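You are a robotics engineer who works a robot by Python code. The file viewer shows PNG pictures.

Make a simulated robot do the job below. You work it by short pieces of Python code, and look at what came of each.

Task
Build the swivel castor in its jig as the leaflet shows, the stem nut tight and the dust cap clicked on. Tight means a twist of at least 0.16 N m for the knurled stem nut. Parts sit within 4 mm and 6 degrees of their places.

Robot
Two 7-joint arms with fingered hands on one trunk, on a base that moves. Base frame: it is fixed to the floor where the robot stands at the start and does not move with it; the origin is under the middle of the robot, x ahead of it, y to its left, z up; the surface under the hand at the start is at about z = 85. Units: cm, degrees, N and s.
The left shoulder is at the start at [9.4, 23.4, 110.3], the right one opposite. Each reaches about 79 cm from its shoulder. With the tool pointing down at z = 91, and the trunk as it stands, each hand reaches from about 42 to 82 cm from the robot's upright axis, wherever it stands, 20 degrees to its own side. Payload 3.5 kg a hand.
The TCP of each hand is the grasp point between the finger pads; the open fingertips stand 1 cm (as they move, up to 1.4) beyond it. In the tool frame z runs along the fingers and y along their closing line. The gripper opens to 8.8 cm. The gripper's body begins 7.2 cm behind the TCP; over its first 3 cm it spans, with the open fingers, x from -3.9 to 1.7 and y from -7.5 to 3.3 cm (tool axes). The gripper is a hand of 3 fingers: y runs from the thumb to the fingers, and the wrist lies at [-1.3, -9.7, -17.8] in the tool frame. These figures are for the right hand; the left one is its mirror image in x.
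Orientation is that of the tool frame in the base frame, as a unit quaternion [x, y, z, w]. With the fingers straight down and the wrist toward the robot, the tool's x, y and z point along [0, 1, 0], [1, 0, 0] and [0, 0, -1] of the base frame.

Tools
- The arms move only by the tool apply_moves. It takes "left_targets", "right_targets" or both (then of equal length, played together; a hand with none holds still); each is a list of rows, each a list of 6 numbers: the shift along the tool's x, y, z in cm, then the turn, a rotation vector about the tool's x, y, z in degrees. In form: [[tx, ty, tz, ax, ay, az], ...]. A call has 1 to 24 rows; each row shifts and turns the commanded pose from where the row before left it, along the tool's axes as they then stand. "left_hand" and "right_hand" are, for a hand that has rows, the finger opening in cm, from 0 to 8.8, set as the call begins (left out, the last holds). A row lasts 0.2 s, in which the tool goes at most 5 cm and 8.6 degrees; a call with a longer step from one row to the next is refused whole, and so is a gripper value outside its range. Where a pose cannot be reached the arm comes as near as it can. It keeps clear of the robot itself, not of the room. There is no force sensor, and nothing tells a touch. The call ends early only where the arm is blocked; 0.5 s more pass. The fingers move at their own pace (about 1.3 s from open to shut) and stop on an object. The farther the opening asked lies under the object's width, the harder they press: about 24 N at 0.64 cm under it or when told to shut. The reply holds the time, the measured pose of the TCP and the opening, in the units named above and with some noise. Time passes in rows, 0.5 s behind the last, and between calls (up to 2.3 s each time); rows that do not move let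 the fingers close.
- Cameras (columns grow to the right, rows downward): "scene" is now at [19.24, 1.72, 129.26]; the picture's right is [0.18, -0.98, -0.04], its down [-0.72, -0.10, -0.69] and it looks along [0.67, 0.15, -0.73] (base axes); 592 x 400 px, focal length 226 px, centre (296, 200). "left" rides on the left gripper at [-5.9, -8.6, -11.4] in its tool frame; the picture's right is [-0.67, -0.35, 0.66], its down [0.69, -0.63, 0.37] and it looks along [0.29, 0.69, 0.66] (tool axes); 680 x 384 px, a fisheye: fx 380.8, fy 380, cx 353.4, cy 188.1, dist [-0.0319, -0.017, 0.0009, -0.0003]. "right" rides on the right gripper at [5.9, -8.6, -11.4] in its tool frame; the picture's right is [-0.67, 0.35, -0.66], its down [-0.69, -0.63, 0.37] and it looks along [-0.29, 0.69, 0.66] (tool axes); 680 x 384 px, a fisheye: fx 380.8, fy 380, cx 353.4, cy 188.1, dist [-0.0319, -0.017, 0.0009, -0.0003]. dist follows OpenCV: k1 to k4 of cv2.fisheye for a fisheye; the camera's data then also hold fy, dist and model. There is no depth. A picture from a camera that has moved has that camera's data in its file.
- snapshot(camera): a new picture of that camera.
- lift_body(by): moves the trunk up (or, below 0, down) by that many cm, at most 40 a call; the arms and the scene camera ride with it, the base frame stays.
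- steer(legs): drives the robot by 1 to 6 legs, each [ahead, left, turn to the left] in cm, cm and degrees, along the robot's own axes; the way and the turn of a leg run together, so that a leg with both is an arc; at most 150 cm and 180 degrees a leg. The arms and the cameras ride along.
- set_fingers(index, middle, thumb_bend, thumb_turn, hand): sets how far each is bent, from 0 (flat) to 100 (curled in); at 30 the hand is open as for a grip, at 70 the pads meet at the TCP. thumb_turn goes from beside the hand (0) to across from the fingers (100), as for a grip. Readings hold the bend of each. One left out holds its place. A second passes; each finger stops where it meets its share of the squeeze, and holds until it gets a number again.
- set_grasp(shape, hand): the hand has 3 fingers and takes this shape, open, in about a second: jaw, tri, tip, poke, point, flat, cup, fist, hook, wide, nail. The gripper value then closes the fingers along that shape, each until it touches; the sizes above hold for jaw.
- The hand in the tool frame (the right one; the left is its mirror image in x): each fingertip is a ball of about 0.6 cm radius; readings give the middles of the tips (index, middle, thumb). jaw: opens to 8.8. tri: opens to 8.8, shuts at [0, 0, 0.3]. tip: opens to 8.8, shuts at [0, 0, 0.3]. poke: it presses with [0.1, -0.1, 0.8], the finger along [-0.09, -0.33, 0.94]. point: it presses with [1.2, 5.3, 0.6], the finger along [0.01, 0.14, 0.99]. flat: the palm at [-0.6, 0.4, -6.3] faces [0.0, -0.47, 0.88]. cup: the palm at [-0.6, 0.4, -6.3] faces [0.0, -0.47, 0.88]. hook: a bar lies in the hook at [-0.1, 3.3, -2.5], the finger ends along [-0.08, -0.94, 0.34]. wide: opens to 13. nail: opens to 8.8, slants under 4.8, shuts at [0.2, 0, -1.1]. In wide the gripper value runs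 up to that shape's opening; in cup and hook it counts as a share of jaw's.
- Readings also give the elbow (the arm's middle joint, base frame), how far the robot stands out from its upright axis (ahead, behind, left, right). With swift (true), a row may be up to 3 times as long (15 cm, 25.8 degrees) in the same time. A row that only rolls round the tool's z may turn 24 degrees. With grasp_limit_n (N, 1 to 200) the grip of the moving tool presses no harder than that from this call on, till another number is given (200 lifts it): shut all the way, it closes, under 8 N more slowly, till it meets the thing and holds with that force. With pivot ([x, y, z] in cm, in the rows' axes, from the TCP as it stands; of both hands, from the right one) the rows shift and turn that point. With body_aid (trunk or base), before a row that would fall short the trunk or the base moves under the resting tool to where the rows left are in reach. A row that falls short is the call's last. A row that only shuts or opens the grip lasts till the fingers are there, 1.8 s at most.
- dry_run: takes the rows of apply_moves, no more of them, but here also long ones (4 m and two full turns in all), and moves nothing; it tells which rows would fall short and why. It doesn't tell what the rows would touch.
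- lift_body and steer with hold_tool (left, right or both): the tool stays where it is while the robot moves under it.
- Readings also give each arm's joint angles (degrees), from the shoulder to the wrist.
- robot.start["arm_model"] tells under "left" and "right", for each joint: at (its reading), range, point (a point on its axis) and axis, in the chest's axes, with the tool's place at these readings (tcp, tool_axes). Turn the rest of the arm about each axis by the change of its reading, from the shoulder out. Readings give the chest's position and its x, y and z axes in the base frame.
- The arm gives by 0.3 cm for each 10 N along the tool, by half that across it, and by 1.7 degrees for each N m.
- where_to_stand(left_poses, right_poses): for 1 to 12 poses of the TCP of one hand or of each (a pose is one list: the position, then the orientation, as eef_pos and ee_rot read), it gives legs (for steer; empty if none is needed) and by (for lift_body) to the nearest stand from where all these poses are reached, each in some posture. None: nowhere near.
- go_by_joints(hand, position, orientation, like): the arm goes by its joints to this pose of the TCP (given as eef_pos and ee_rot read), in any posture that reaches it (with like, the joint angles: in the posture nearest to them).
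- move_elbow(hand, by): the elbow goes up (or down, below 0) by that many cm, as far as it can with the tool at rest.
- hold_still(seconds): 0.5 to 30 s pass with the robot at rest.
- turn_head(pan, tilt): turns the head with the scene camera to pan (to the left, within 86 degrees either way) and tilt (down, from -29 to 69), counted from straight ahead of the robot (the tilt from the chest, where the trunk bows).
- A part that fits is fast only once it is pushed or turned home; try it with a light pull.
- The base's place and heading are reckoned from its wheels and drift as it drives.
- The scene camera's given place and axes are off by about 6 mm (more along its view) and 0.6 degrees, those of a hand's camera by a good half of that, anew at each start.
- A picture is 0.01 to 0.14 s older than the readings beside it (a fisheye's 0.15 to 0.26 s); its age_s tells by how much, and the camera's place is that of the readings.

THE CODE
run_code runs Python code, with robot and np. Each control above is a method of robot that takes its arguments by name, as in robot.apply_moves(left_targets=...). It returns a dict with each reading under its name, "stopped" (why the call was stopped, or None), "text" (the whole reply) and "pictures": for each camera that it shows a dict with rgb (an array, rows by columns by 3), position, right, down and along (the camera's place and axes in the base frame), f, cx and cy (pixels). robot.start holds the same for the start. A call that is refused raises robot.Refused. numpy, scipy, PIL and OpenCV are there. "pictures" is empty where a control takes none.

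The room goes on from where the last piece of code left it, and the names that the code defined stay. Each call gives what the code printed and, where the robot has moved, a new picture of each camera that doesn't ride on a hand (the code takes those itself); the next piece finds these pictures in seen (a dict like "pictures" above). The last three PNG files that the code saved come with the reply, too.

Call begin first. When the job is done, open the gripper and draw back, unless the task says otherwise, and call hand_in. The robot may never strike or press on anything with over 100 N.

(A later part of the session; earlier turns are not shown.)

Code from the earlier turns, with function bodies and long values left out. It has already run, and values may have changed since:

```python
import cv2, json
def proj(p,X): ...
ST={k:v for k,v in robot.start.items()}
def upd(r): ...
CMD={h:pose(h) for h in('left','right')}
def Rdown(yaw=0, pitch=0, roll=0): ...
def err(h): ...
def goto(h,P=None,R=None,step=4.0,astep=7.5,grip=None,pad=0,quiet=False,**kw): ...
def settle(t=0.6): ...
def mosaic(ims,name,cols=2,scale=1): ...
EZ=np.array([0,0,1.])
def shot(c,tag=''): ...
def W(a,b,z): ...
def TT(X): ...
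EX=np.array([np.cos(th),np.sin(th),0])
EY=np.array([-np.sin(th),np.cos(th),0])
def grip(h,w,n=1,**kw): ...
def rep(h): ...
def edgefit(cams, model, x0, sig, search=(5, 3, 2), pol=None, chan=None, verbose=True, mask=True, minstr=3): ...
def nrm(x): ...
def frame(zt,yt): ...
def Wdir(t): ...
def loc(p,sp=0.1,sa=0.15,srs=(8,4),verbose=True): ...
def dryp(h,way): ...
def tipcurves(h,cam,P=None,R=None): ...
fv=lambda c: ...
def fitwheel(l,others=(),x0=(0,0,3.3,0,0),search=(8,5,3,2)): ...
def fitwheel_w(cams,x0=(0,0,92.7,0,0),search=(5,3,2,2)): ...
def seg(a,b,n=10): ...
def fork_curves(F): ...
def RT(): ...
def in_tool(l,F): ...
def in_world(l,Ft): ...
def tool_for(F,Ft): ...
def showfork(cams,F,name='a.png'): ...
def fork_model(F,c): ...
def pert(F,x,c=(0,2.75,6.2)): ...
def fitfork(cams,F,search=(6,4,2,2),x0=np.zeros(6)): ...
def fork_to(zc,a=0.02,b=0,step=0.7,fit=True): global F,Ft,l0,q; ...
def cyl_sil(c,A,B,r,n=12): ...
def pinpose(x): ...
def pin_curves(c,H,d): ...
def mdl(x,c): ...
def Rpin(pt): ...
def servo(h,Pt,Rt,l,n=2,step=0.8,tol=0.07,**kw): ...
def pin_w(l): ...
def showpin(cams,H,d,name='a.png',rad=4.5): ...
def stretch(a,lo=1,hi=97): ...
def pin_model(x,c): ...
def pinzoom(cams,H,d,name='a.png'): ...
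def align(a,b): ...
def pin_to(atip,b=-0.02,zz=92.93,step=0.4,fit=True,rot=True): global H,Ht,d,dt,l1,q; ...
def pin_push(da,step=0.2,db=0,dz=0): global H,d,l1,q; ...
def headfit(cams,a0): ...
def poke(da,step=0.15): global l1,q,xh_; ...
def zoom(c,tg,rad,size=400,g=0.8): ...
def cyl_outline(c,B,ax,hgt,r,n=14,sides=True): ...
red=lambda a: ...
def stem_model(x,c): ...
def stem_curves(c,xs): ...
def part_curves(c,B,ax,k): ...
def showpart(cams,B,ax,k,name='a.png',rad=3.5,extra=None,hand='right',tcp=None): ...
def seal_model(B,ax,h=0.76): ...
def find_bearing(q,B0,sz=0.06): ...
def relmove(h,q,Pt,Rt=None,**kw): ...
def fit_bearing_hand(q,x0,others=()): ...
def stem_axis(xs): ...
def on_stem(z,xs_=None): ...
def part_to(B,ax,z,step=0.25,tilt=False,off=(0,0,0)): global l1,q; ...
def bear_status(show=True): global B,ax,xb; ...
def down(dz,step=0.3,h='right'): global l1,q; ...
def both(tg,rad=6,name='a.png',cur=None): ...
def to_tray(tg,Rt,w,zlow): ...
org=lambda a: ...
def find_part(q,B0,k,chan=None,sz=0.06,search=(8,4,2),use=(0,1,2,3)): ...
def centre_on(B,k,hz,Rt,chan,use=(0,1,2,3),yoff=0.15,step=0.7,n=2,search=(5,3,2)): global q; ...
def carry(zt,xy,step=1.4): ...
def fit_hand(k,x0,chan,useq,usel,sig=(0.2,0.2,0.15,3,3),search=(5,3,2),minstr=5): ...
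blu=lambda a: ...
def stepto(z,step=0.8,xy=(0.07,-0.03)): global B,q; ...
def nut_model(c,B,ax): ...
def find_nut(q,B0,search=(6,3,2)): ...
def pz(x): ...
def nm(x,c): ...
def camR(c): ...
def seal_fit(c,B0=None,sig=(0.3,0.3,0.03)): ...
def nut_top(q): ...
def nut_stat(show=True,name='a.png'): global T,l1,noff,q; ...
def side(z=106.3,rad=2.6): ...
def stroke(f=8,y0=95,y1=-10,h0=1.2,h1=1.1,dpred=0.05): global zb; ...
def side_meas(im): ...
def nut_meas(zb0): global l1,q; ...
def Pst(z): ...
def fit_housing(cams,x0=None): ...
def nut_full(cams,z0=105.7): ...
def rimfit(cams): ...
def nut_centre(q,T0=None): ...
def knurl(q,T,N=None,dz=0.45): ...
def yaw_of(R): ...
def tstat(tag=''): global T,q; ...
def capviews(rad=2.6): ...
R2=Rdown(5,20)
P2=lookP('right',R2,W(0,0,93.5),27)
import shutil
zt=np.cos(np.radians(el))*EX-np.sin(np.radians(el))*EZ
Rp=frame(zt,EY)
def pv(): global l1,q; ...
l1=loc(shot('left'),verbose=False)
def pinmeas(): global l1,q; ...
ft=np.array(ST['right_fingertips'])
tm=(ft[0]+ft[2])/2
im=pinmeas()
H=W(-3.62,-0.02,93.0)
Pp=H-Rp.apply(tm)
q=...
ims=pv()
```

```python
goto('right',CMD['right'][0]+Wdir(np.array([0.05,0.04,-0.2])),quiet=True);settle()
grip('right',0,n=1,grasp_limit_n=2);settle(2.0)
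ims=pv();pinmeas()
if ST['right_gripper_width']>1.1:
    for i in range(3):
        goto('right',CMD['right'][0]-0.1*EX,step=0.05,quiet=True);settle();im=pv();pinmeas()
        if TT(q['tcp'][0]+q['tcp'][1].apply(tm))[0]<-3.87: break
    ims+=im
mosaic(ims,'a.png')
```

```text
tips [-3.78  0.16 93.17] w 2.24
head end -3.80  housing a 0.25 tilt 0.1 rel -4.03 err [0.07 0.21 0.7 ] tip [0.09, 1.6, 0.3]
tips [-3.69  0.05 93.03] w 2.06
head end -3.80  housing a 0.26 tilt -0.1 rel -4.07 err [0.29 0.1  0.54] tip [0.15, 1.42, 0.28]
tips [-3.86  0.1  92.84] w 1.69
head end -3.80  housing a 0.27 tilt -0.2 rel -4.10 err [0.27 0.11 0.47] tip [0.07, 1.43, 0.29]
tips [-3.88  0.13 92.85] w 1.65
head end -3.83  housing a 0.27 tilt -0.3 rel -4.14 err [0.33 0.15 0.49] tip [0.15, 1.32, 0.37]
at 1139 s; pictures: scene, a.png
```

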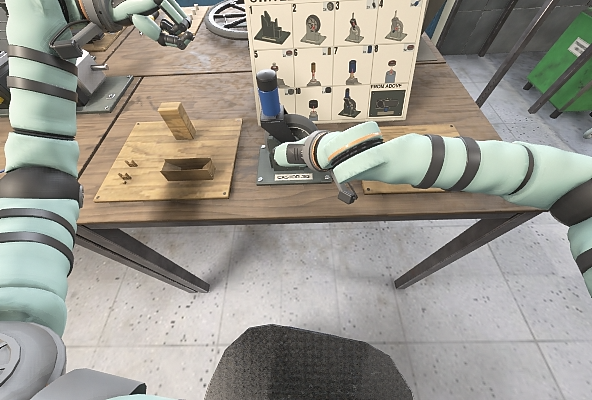

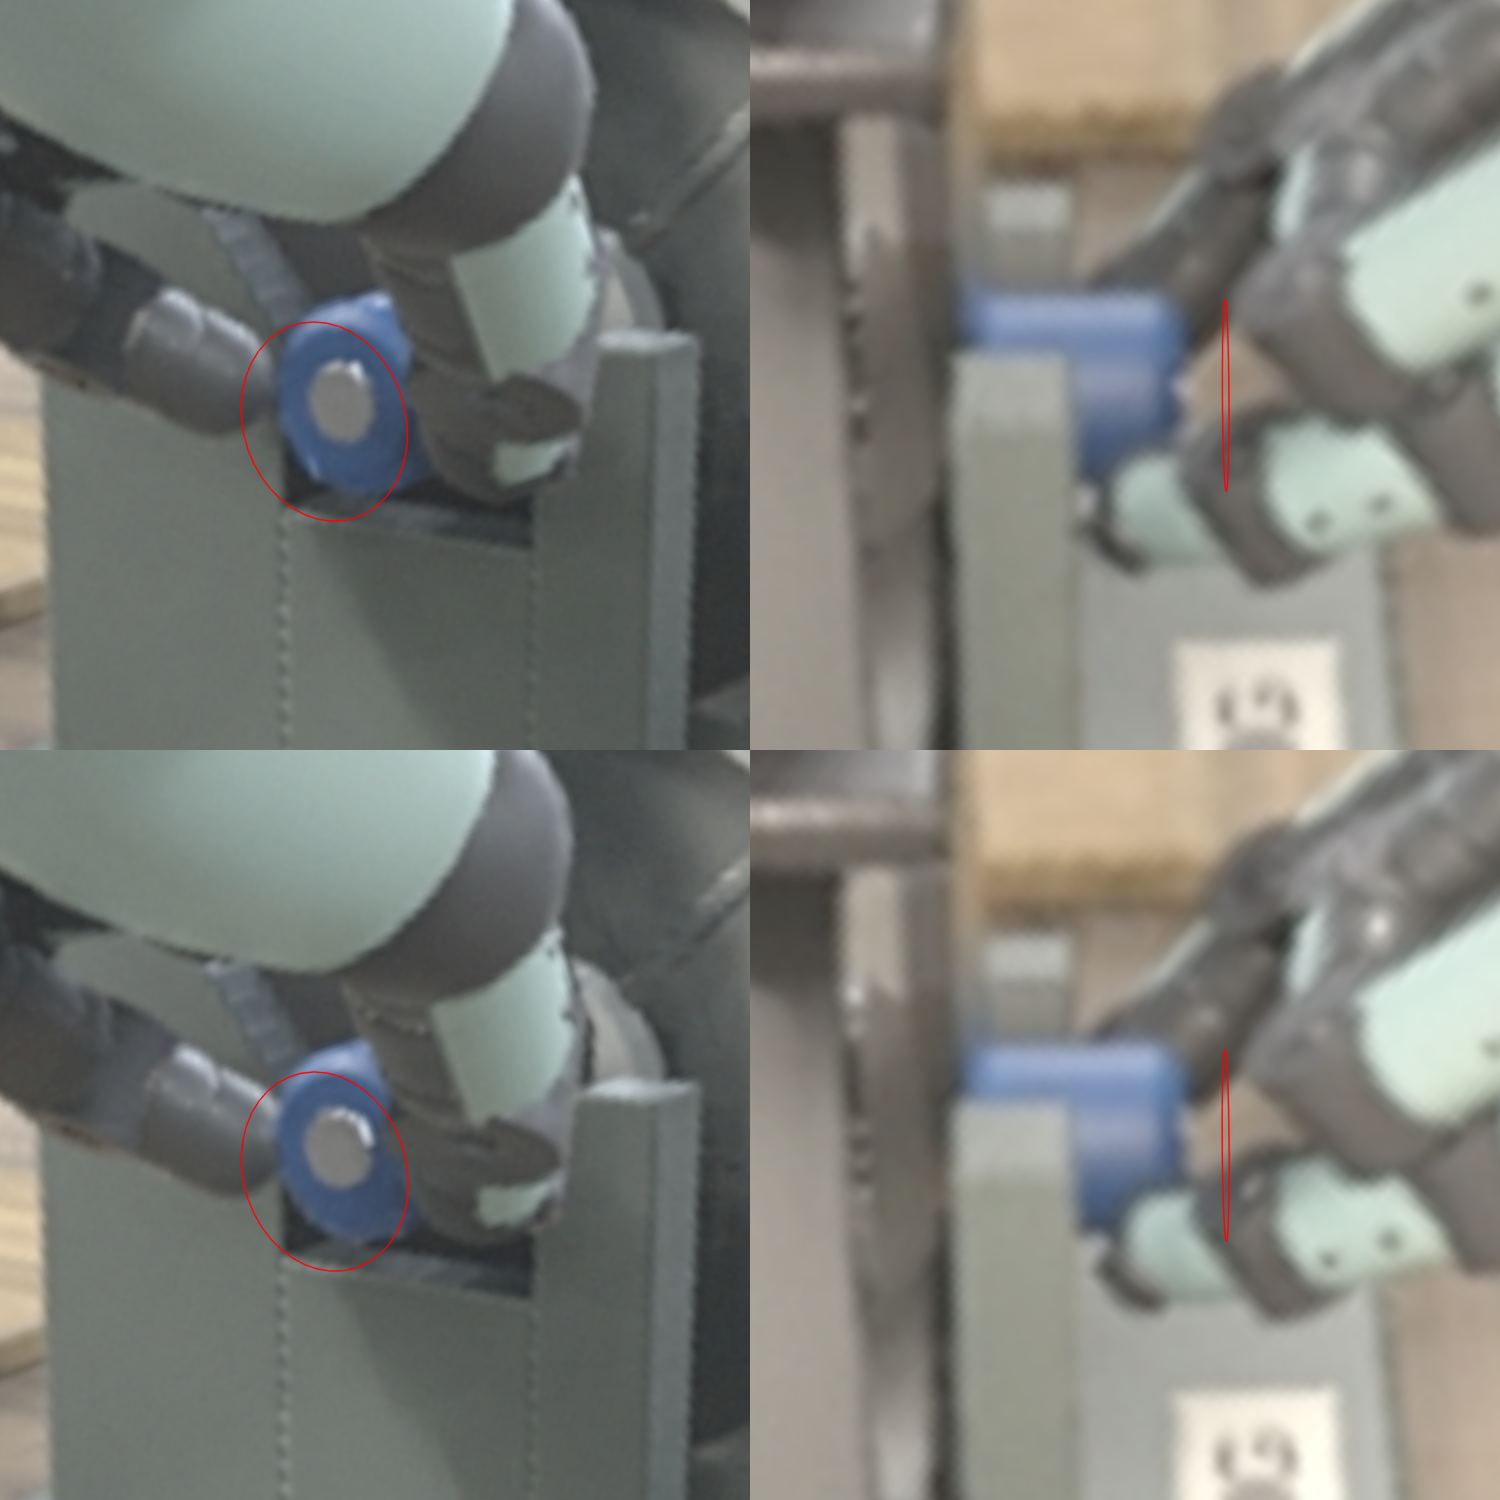

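```python
grip('right',3.2,n=3,grasp_limit_n=20);settle(0.5)
goto('right',CMD['right'][0]-3*zt,step=0.5,quiet=True)
goto('right',W(-12,-3,104),Rp,step=2,quiet=True)
ro=np.radians(17);Rf_=frame(np.sin(ro)*EY-np.cos(ro)*EZ,EX)
goto('right',W(-9,-9,110),Rf_,step=2,astep=6,quiet=True)
upd(robot.set_grasp(shape='tri',hand='right'));grip('right',8.0,n=3);settle();rep('right')
ft=np.array(ST['right_fingertips']);I0=W(4.0,1.0,95.5);Pf=I0-Rf_.apply(ft[0]);zf=Rf_.apply([0,0,1])
print('TCP',TT(Pf),'tips',[TT(Pf+Rf_.apply(k)) for k in ft],'cam',TT(Pf+Rf_.apply([5.9,-8.6,-11.4])))
for c_ in ([1.7,3.3,-7.2],[2,0,-6],[2,3,-10.9],[1.7,-7.5,-7.2]): print(TT(Pf+Rf_.apply(c_)))
print(str(dryp('right',[(Pf-13*zf,Rf_),(Pf,Rf_),(Pf-1.5*EX,Rf_)]))[:200])
goto('right',Pf-13*zf,Rf_,step=2,quiet=True);settle()
q=loc(shot('right'));relmove('right',q,Pf-5.5*zf,Rf_,step=1.0)
q=loc(shot('right'));l1=loc(shot('left'),verbose=False);print([TT(q['tcp'][0]+q['tcp'][1].apply(k)) for k in ft])
both(W(0,0,100),11,cur=lambda v:tipcurves('right',v,*q['tcp']))
```

```text
right T [ -9.13  -8.61 110.53] err [-0.13  0.39  0.53] [-0.28 -0.03 -1.73] w 8.19 [[0.77, 4.59, 0.38], [-0.77, 4.58, 0.39], [0.03, -4.7, 0.19]]
TCP [-0.59  0.15 95.64] tips [array([ 4. ,  1. , 95.5]), array([ 3.99, -0.47, 95.04]), array([-5.29,  0.24, 95.47])] cam [ -9.19   2.46 108.27]
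[  2.71  -0.33 103.02]
[ -0.59   0.31 101.96]
[  2.41  -1.12 106.65]
[ -8.09  -0.33 103.02]
every row is in reach
right fingertips at the last pose, as now bent (base frame): [[54.7, 11.9, 96.0], [54.9, 10.6, 95.7], [45.6, 9.8, 96.0]]
loc n 138 med 0.1 dTCP [ 0.05 -0.05  0.06] drot [-0.07 -0.06 -0.08]
loc n 113 med 0.08 dTCP [ 0.02  0.03 -0.02] drot [-0.   -0.05 -0.13]
[array([  3.92,  -0.45, 100.52]), array([  3.89,  -1.92, 100.06]), array([ -5.38,  -1.13, 100.51])]
at 1156 s; pictures: scene, a.png
```

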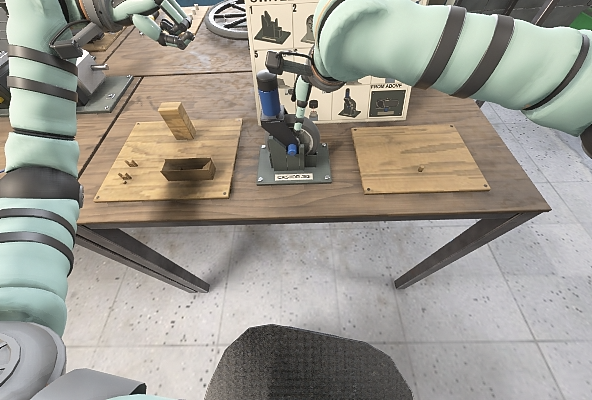

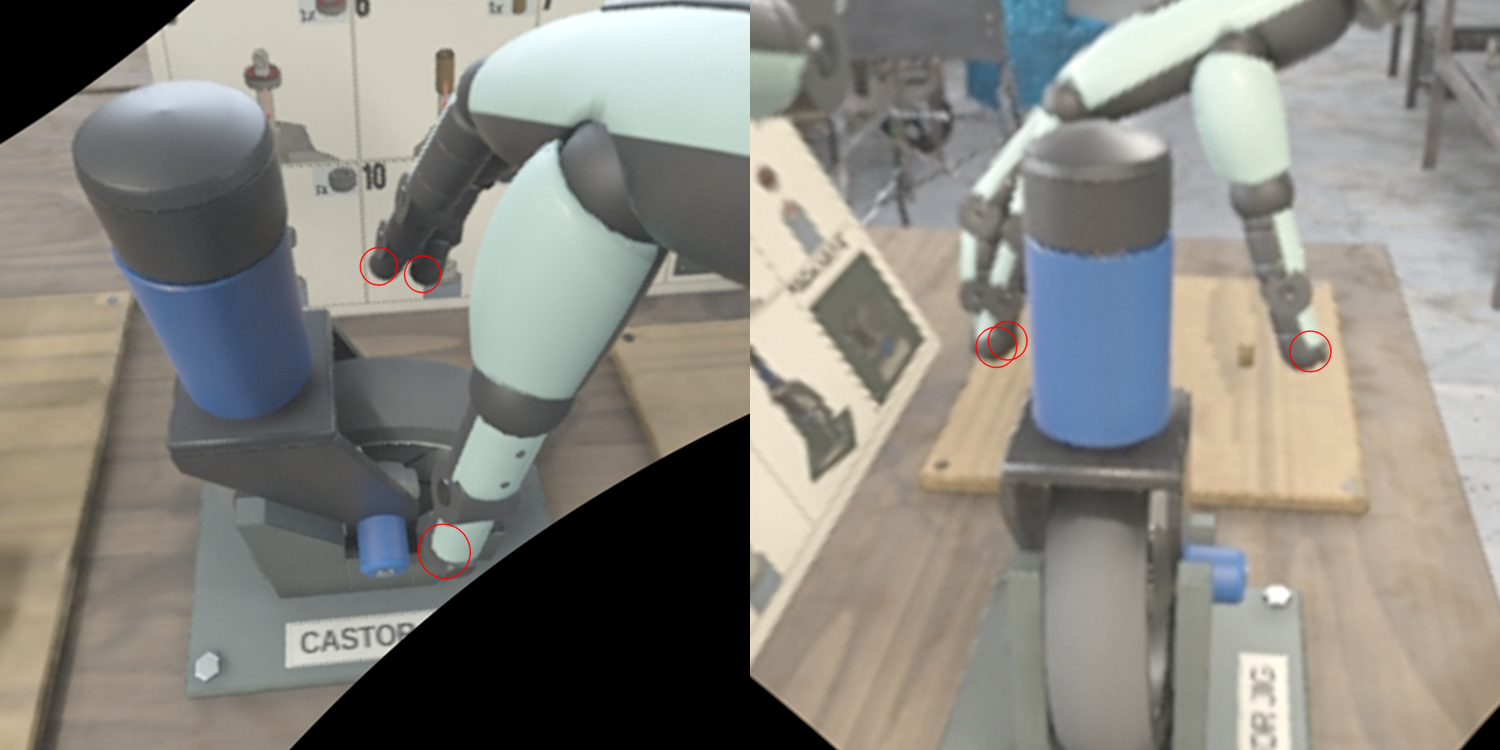

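```python
relmove('right',q,Pf-2*zf,Rf_,step=0.6)
q=loc(shot('right'),verbose=False);relmove('right',q,Pf,Rf_,step=0.4)
q=loc(shot('right'));pinmeas();print([TT(q['tcp'][0]+q['tcp'][1].apply(k)) for k in ST['right_fingertips']])
both(W(0,0,98),9,cur=lambda v:tipcurves('right',v,*q['tcp']))
```

```text
loc n 81 med 0.1 dTCP [-0.04 -0.02 -0.01] drot [-0.05  0.05 -0.11]
head end -3.85  housing a 0.23 tilt 0.3 rel -4.04 err [0.17 0.08 0.69] tip [0.77, 4.59, 0.38]
[array([ 4.05,  1.05, 95.56]), array([ 4.04, -0.42, 95.1 ]), array([-5.24,  0.23, 95.54])]
at 1160 s; pictures: scene, a.png
```

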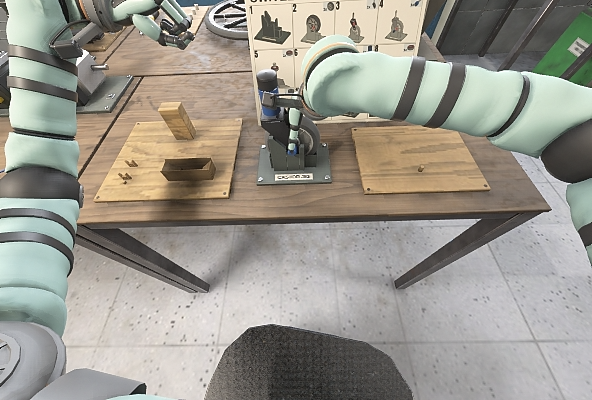

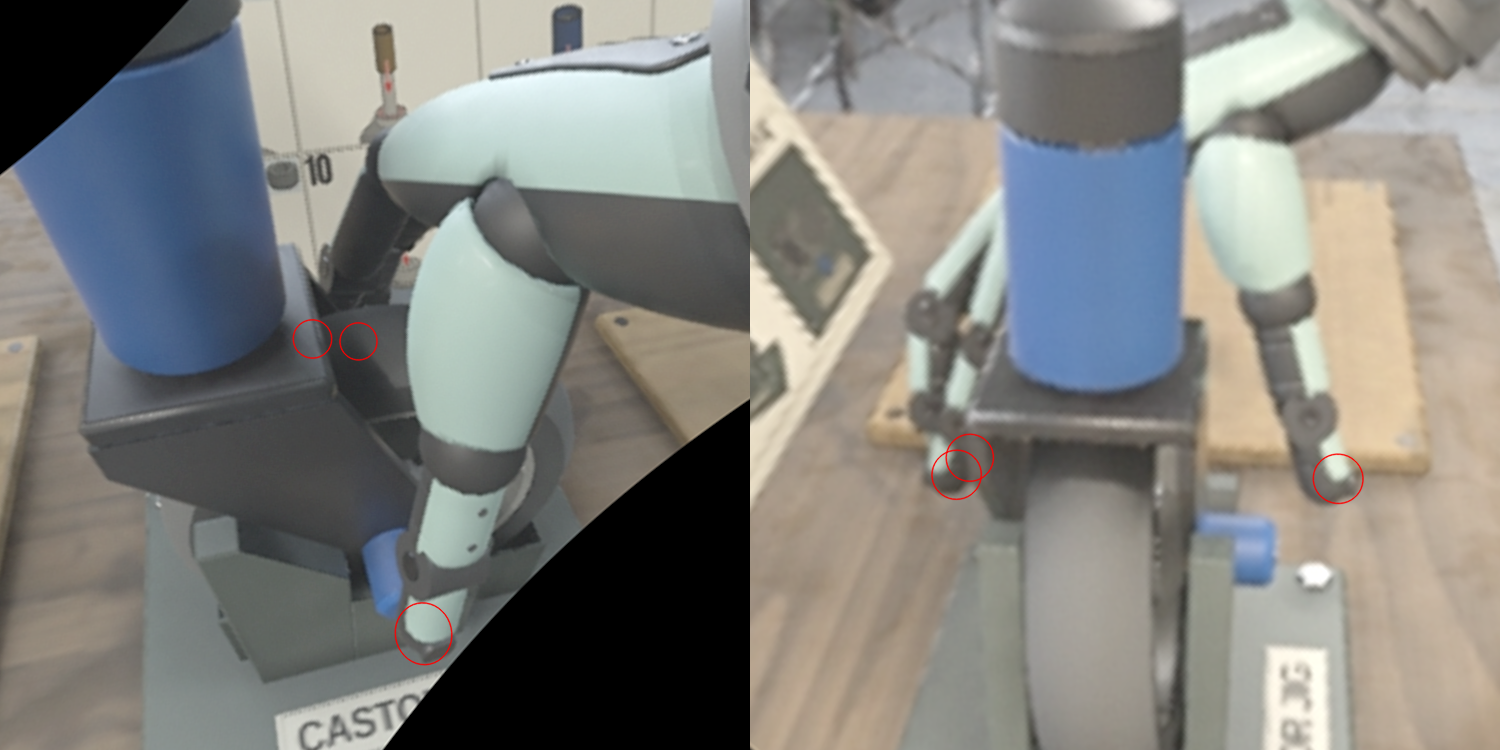

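```python
def cast():
    global l1
    l1=loc(shot('left'),verbose=False)
    def m(x,c): return [(p_,0) for p_ in cyl_outline(c,W(x[0],3.6,100.76),nrm([x[1],0.6]),4.89,1.77)[2:]]
    return edgefit([l1],m,[0.1,0],[0.5,3],search=(8,4,2),chan=blu,minstr=6,mask=False,verbose=False)
goto('right',CMD['right'][0]-0.7*EX,step=0.2,quiet=True);settle();pinmeas()
for i in range(12):
    goto('right',CMD['right'][0]-0.12*EX,step=0.06,quiet=True);settle(0.5);im=pinmeas();x=cast()
    if x[0]-np.radians(x[1])*7.8<0.02 or x[0]<-0.35 or err('right')[0]@EX>0.7: break
mosaic([im,zoom(l1,W(0,2,97),13,750,0.7)['rgb']],'a.png')
```

```text
head end -3.90  housing a 0.18 tilt 0.5 rel -4.02 err [ 0.2  -0.06  0.67] tip [0.82, 4.42, 0.3]
head end -3.92  housing a 0.18 tilt 0.5 rel -4.04 err [0.34 0.15 0.59] tip [0.69, 4.8, 0.27]
head end -4.00  housing a 0.11 tilt -0.2 rel -4.14 err [0.4  0.14 0.6 ] tip [0.79, 4.64, 0.37]
head end -4.10  housing a -0.01 tilt 0.6 rel -4.00 err [0.32 0.2  0.65] tip [0.74, 4.32, 0.31]
at 1165 s; pictures: scene, a.png
```

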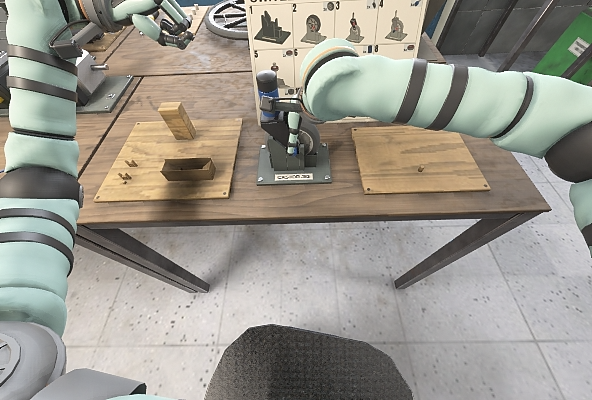

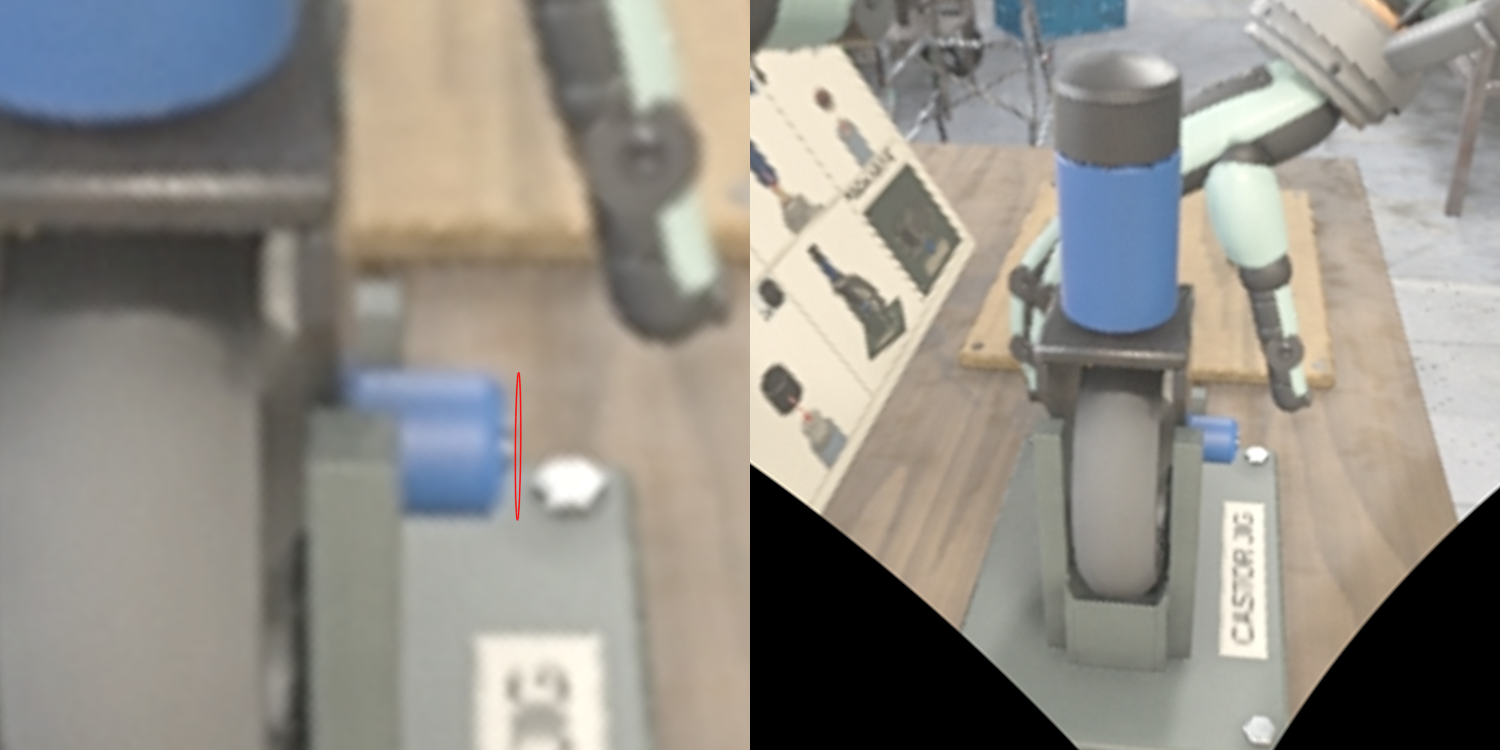

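```python
goto('right',CMD['right'][0]+1.05*EX,step=0.2,quiet=True);settle();pinmeas()
goto('right',CMD['right'][0]-6*zf,step=0.7,quiet=True)
goto('right',CMD['right'][0]-7*zf,step=1.5,quiet=True)
goto('right',W(-8,-10,110),Rdown(30,10),step=2,astep=6,quiet=True)
upd(robot.set_grasp(shape='fist',hand='right'))
goto('right',P2,R2,step=2,astep=6,quiet=True);settle()
v2=loc(shot('right'));pinmeas()
print('housing',fit_housing([v2,l1],[0,3.6,0,0.6])[0])
print('wheel',fitwheel_w([v2],x0=(0,0,92.94,0,0)));shutil.copy('a.png','w.png')
print('head',headfit([v2,l1],-2.2))
```

```text
head end -4.08  housing a 0.02 tilt 0.2 rel -4.07 err [0.31 0.12 0.69] tip [0.65, 4.58, 0.33]
loc n 107 med 0.1 dTCP [ 0.14 -0.01 -0.13] drot [-0.04  0.03 -0.25]
head end -4.10  housing a 0.08 tilt -0.9 rel -4.30 err [-0.09  0.49  0.59] tip [0.37, -0.47, -4.85]
fit [ 0.06  3.62 -0.33  0.48] n 59 med 0.22
housing [ 0.06  3.62 -0.33  0.48]
fit [ 0.24 -0.12 92.81 -0.71 -0.16] n 34 med 0.13
wheel [ 0.24 -0.12 92.81 -0.71 -0.16]
fit [-2.2  -0.05 92.92] n 34 med 0.21
head [-2.2  -0.05 92.92]
at 1176 s; pictures: scene, w.png, a.png
```

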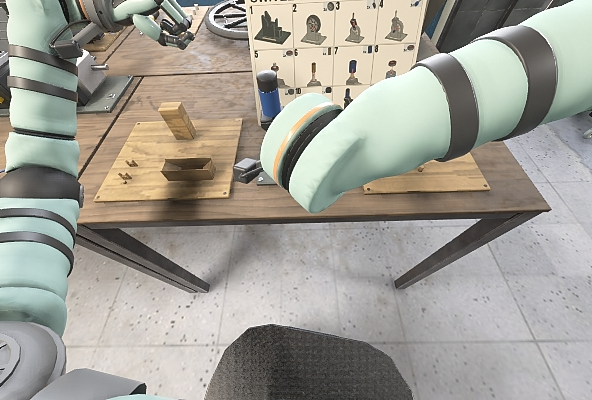

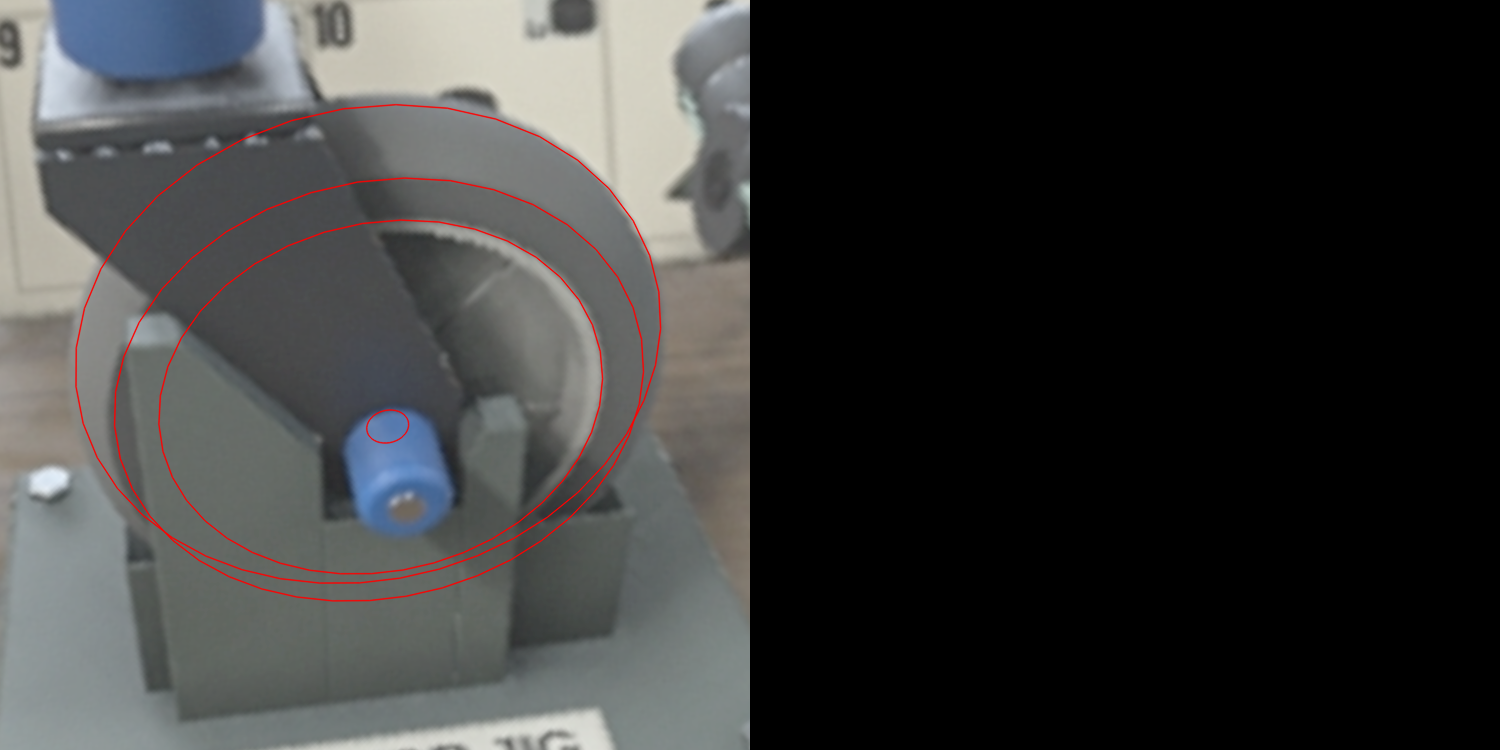

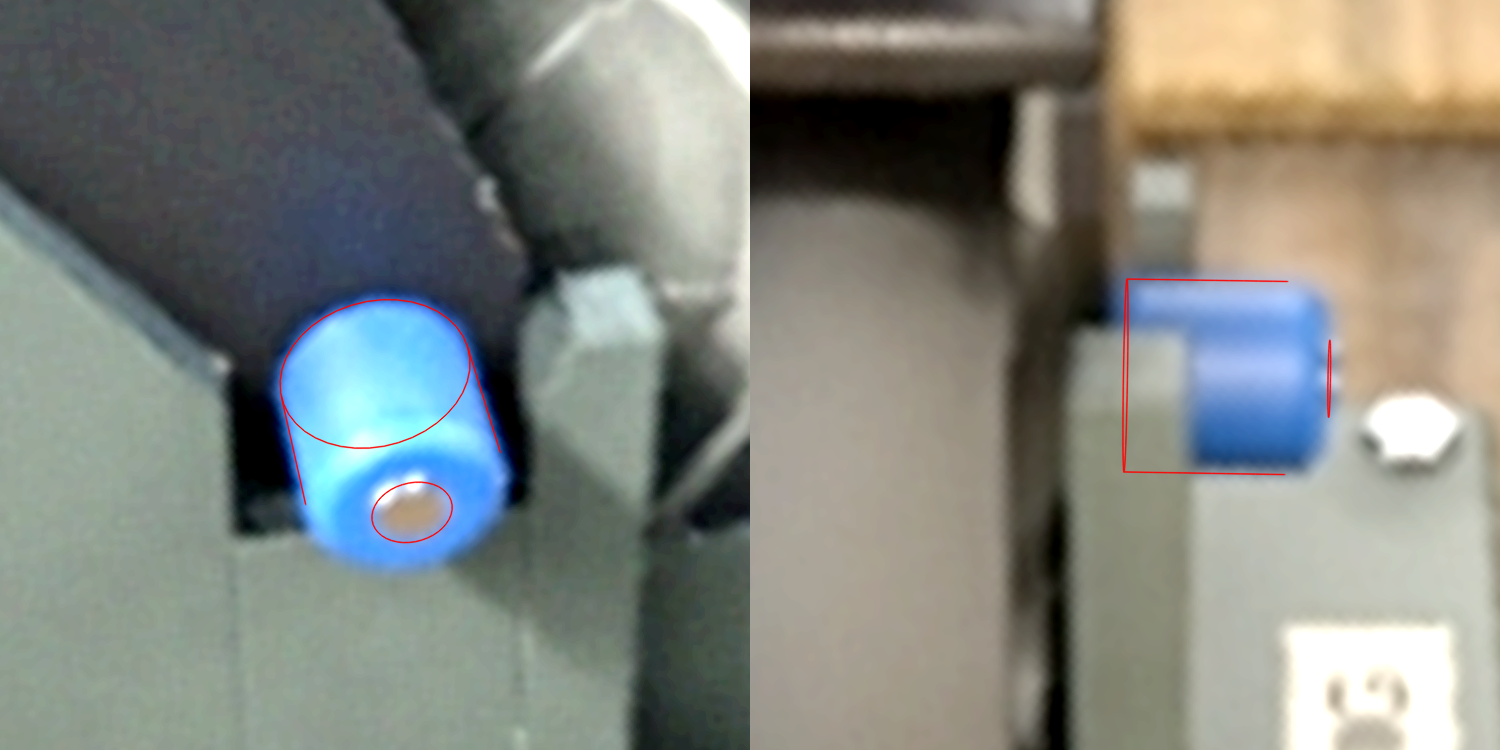

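```python
goto('right',W(-12,-1,102),Rp,step=2,astep=5,quiet=True)
upd(robot.set_grasp(shape='tip',hand='right'));grip('right',3.0,n=3,grasp_limit_n=2);settle()
H=W(-3.68,-0.05,92.93);Pp=H-Rp.apply(tm)
q=loc(shot('right'),verbose=False);relmove('right',q,Pp-3*zt,Rp,step=1.0)
for dd,st in ((1.0,0.5),(0.3,0.25),(0.0,0.15)):
    q=loc(shot('right'),verbose=False);relmove('right',q,Pp-dd*zt,Rp,step=st)
pv();pinmeas()
grip('right',0,n=1,grasp_limit_n=2);settle(5.0)
ims=pv();pinmeas();mosaic(ims,'a.png')
```

```text
tips [-3.76 -0.05 92.75] w 2.94
head end -4.03  housing a 0.04 tilt -0.2 rel -4.10 err [0.09 0.22 0.58] tip [-0.03, 2.11, 0.46]
tips [-3.74 -0.05 92.74] w 1.16
head end -4.08  housing a 0.03 tilt 0.2 rel -4.07 err [0.1  0.22 0.57] tip [0.06, 1.25, 0.44]
at 1199 s; pictures: scene, a.png
```

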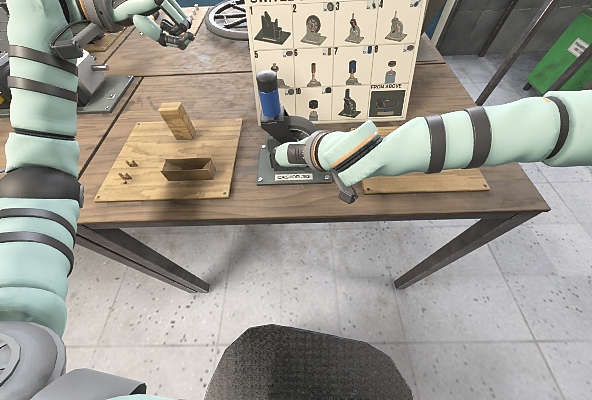

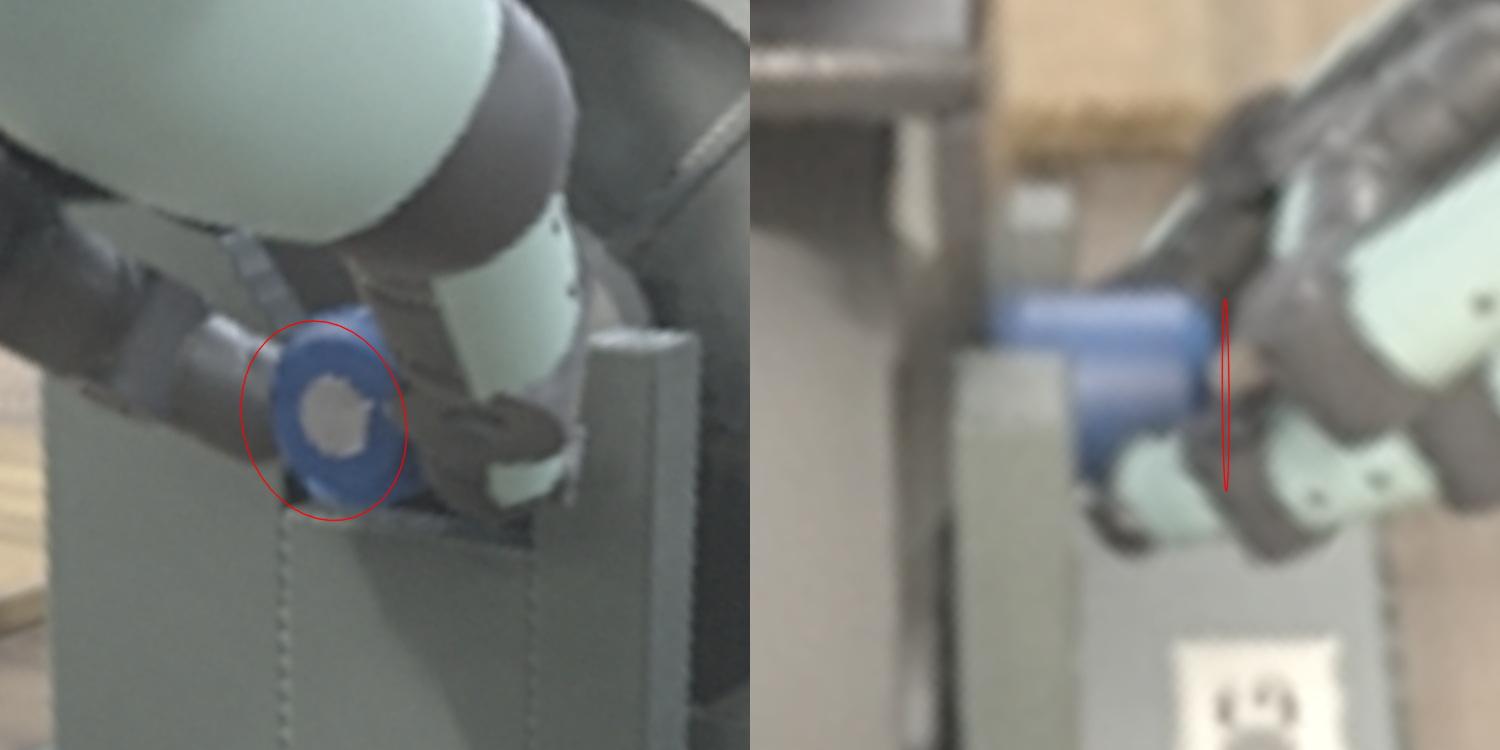

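```python
def head_end():
    a=np.linspace(-5.2,-1.5,149);I=0
    for ang in (100,115,130):
        P=np.array([W(k,-0.04+0.85*np.cos(np.radians(ang-60)),92.93+0.85*np.sin(np.radians(ang-60))) for k in a]);uv=proj(l1,P)
        I=I+cv2.remap(blu(l1['rgb'].astype(np.float32)),uv[:,0].astype(np.float32)[None],uv[:,1].astype(np.float32)[None],cv2.INTER_LINEAR)[0]
    return a[np.argmax(I>(I[:15].mean()+np.percentile(I,85))/2)]
npull=0
for i in range(6):
    goto('right',CMD['right'][0]-0.08*EX,step=0.04,quiet=True);settle();npull+=1;im=pv();pinmeas()
    if head_end()<-4.21: break
mosaic(ims+im,'a.png')
```

```text
tips [-3.75 -0.08 92.73] w 1.19
head end -4.08  housing a 0.07 tilt -0.6 rel -4.23 err [0.16 0.19 0.56] tip [0.06, 1.25, 0.44]
tips [-3.87 -0.   92.77] w 1.19
head end -4.10  housing a 0.07 tilt -0.9 rel -4.29 err [0.13 0.21 0.7 ] tip [0.06, 1.25, 0.44]
tips [-3.82  0.   92.73] w 1.22
head end -4.10  housing a 0.06 tilt -0.7 rel -4.25 err [0.25 0.23 0.62] tip [0.06, 1.25, 0.44]
tips [-3.97 -0.15 92.7 ] w 1.23
head end -4.25  housing a 0.04 tilt -0.4 rel -4.35 err [0.2  0.24 0.58] tip [0.06, 1.25, 0.44]
at 1205 s; pictures: scene, a.png
```

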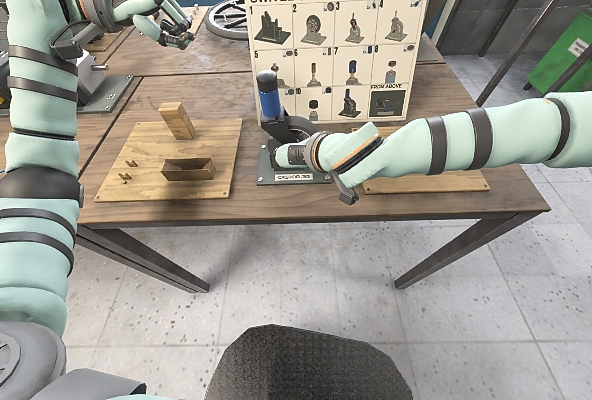

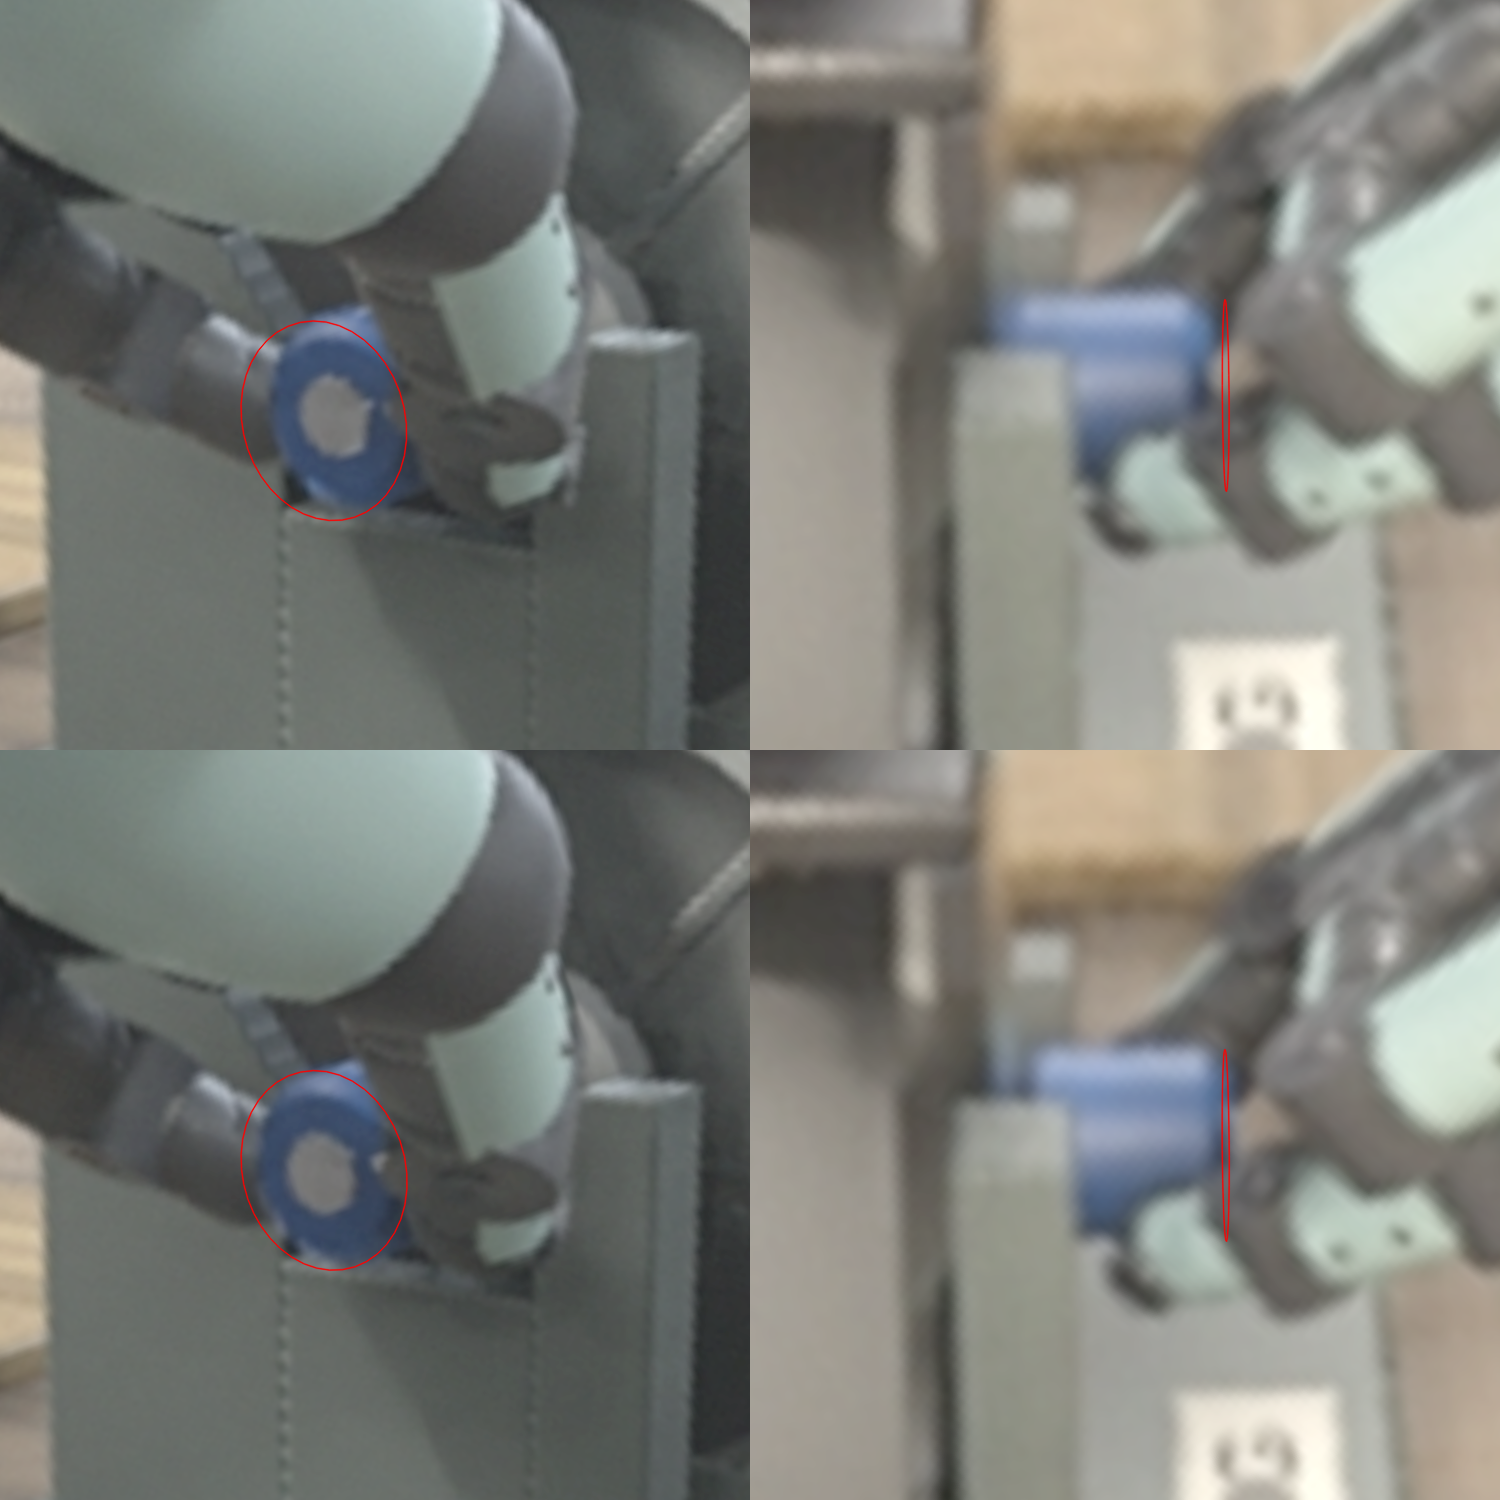

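```python
for i in range(7):
    goto('right',CMD['right'][0]+0.08*EX,step=0.04,quiet=True);settle();im=pv();pinmeas()
    if head_end()>-4.075 and i>=2: break
grip('right',3.2,n=3,grasp_limit_n=20);settle(0.8);pinmeas()
goto('right',CMD['right'][0]-3*zt,step=0.4,quiet=True);settle()
im2=pv();pinmeas();mosaic(im+im2,'a.png')
```

```text
tips [-3.94 -0.16 92.73] w 1.23
head end -4.22  housing a 0.06 tilt -0.6 rel -4.36 err [0.14 0.23 0.62] tip [0.06, 1.25, 0.44]
tips [-3.9  -0.03 92.76] w 1.23
head end -4.17  housing a 0.06 tilt -0.5 rel -4.31 err [0.11 0.23 0.58] tip [0.06, 1.25, 0.44]
tips [-3.8  -0.13 92.69] w 1.21
head end -4.10  housing a 0.07 tilt -0.6 rel -4.25 err [0.11 0.19 0.61] tip [0.06, 1.25, 0.44]
tips [-3.78 -0.08 92.69] w 1.21
head end -4.08  housing a 0.06 tilt -0.3 rel -4.17 err [0.04 0.2  0.59] tip [0.06, 1.25, 0.44]
tips [-3.61  0.21 92.83] w 1.27
head end -4.03  housing a 0.03 tilt 0.2 rel -4.04 err [0.05 0.43 0.62] tip [0.06, 1.25, 0.44]
head end -4.00  housing a 0.03 tilt 0.0 rel -4.03 err [-0.02  0.15  0.7 ] tip [-0.02, 2.29, 0.31]
tips [-5.89  0.03 94.73] w 3.17
head end -4.08  housing a 0.03 tilt -0.3 rel -4.15 err [0.18 0.29 0.65] tip [-0.05, 2.11, 0.39]
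at 1217 s; pictures: scene, a.png
```

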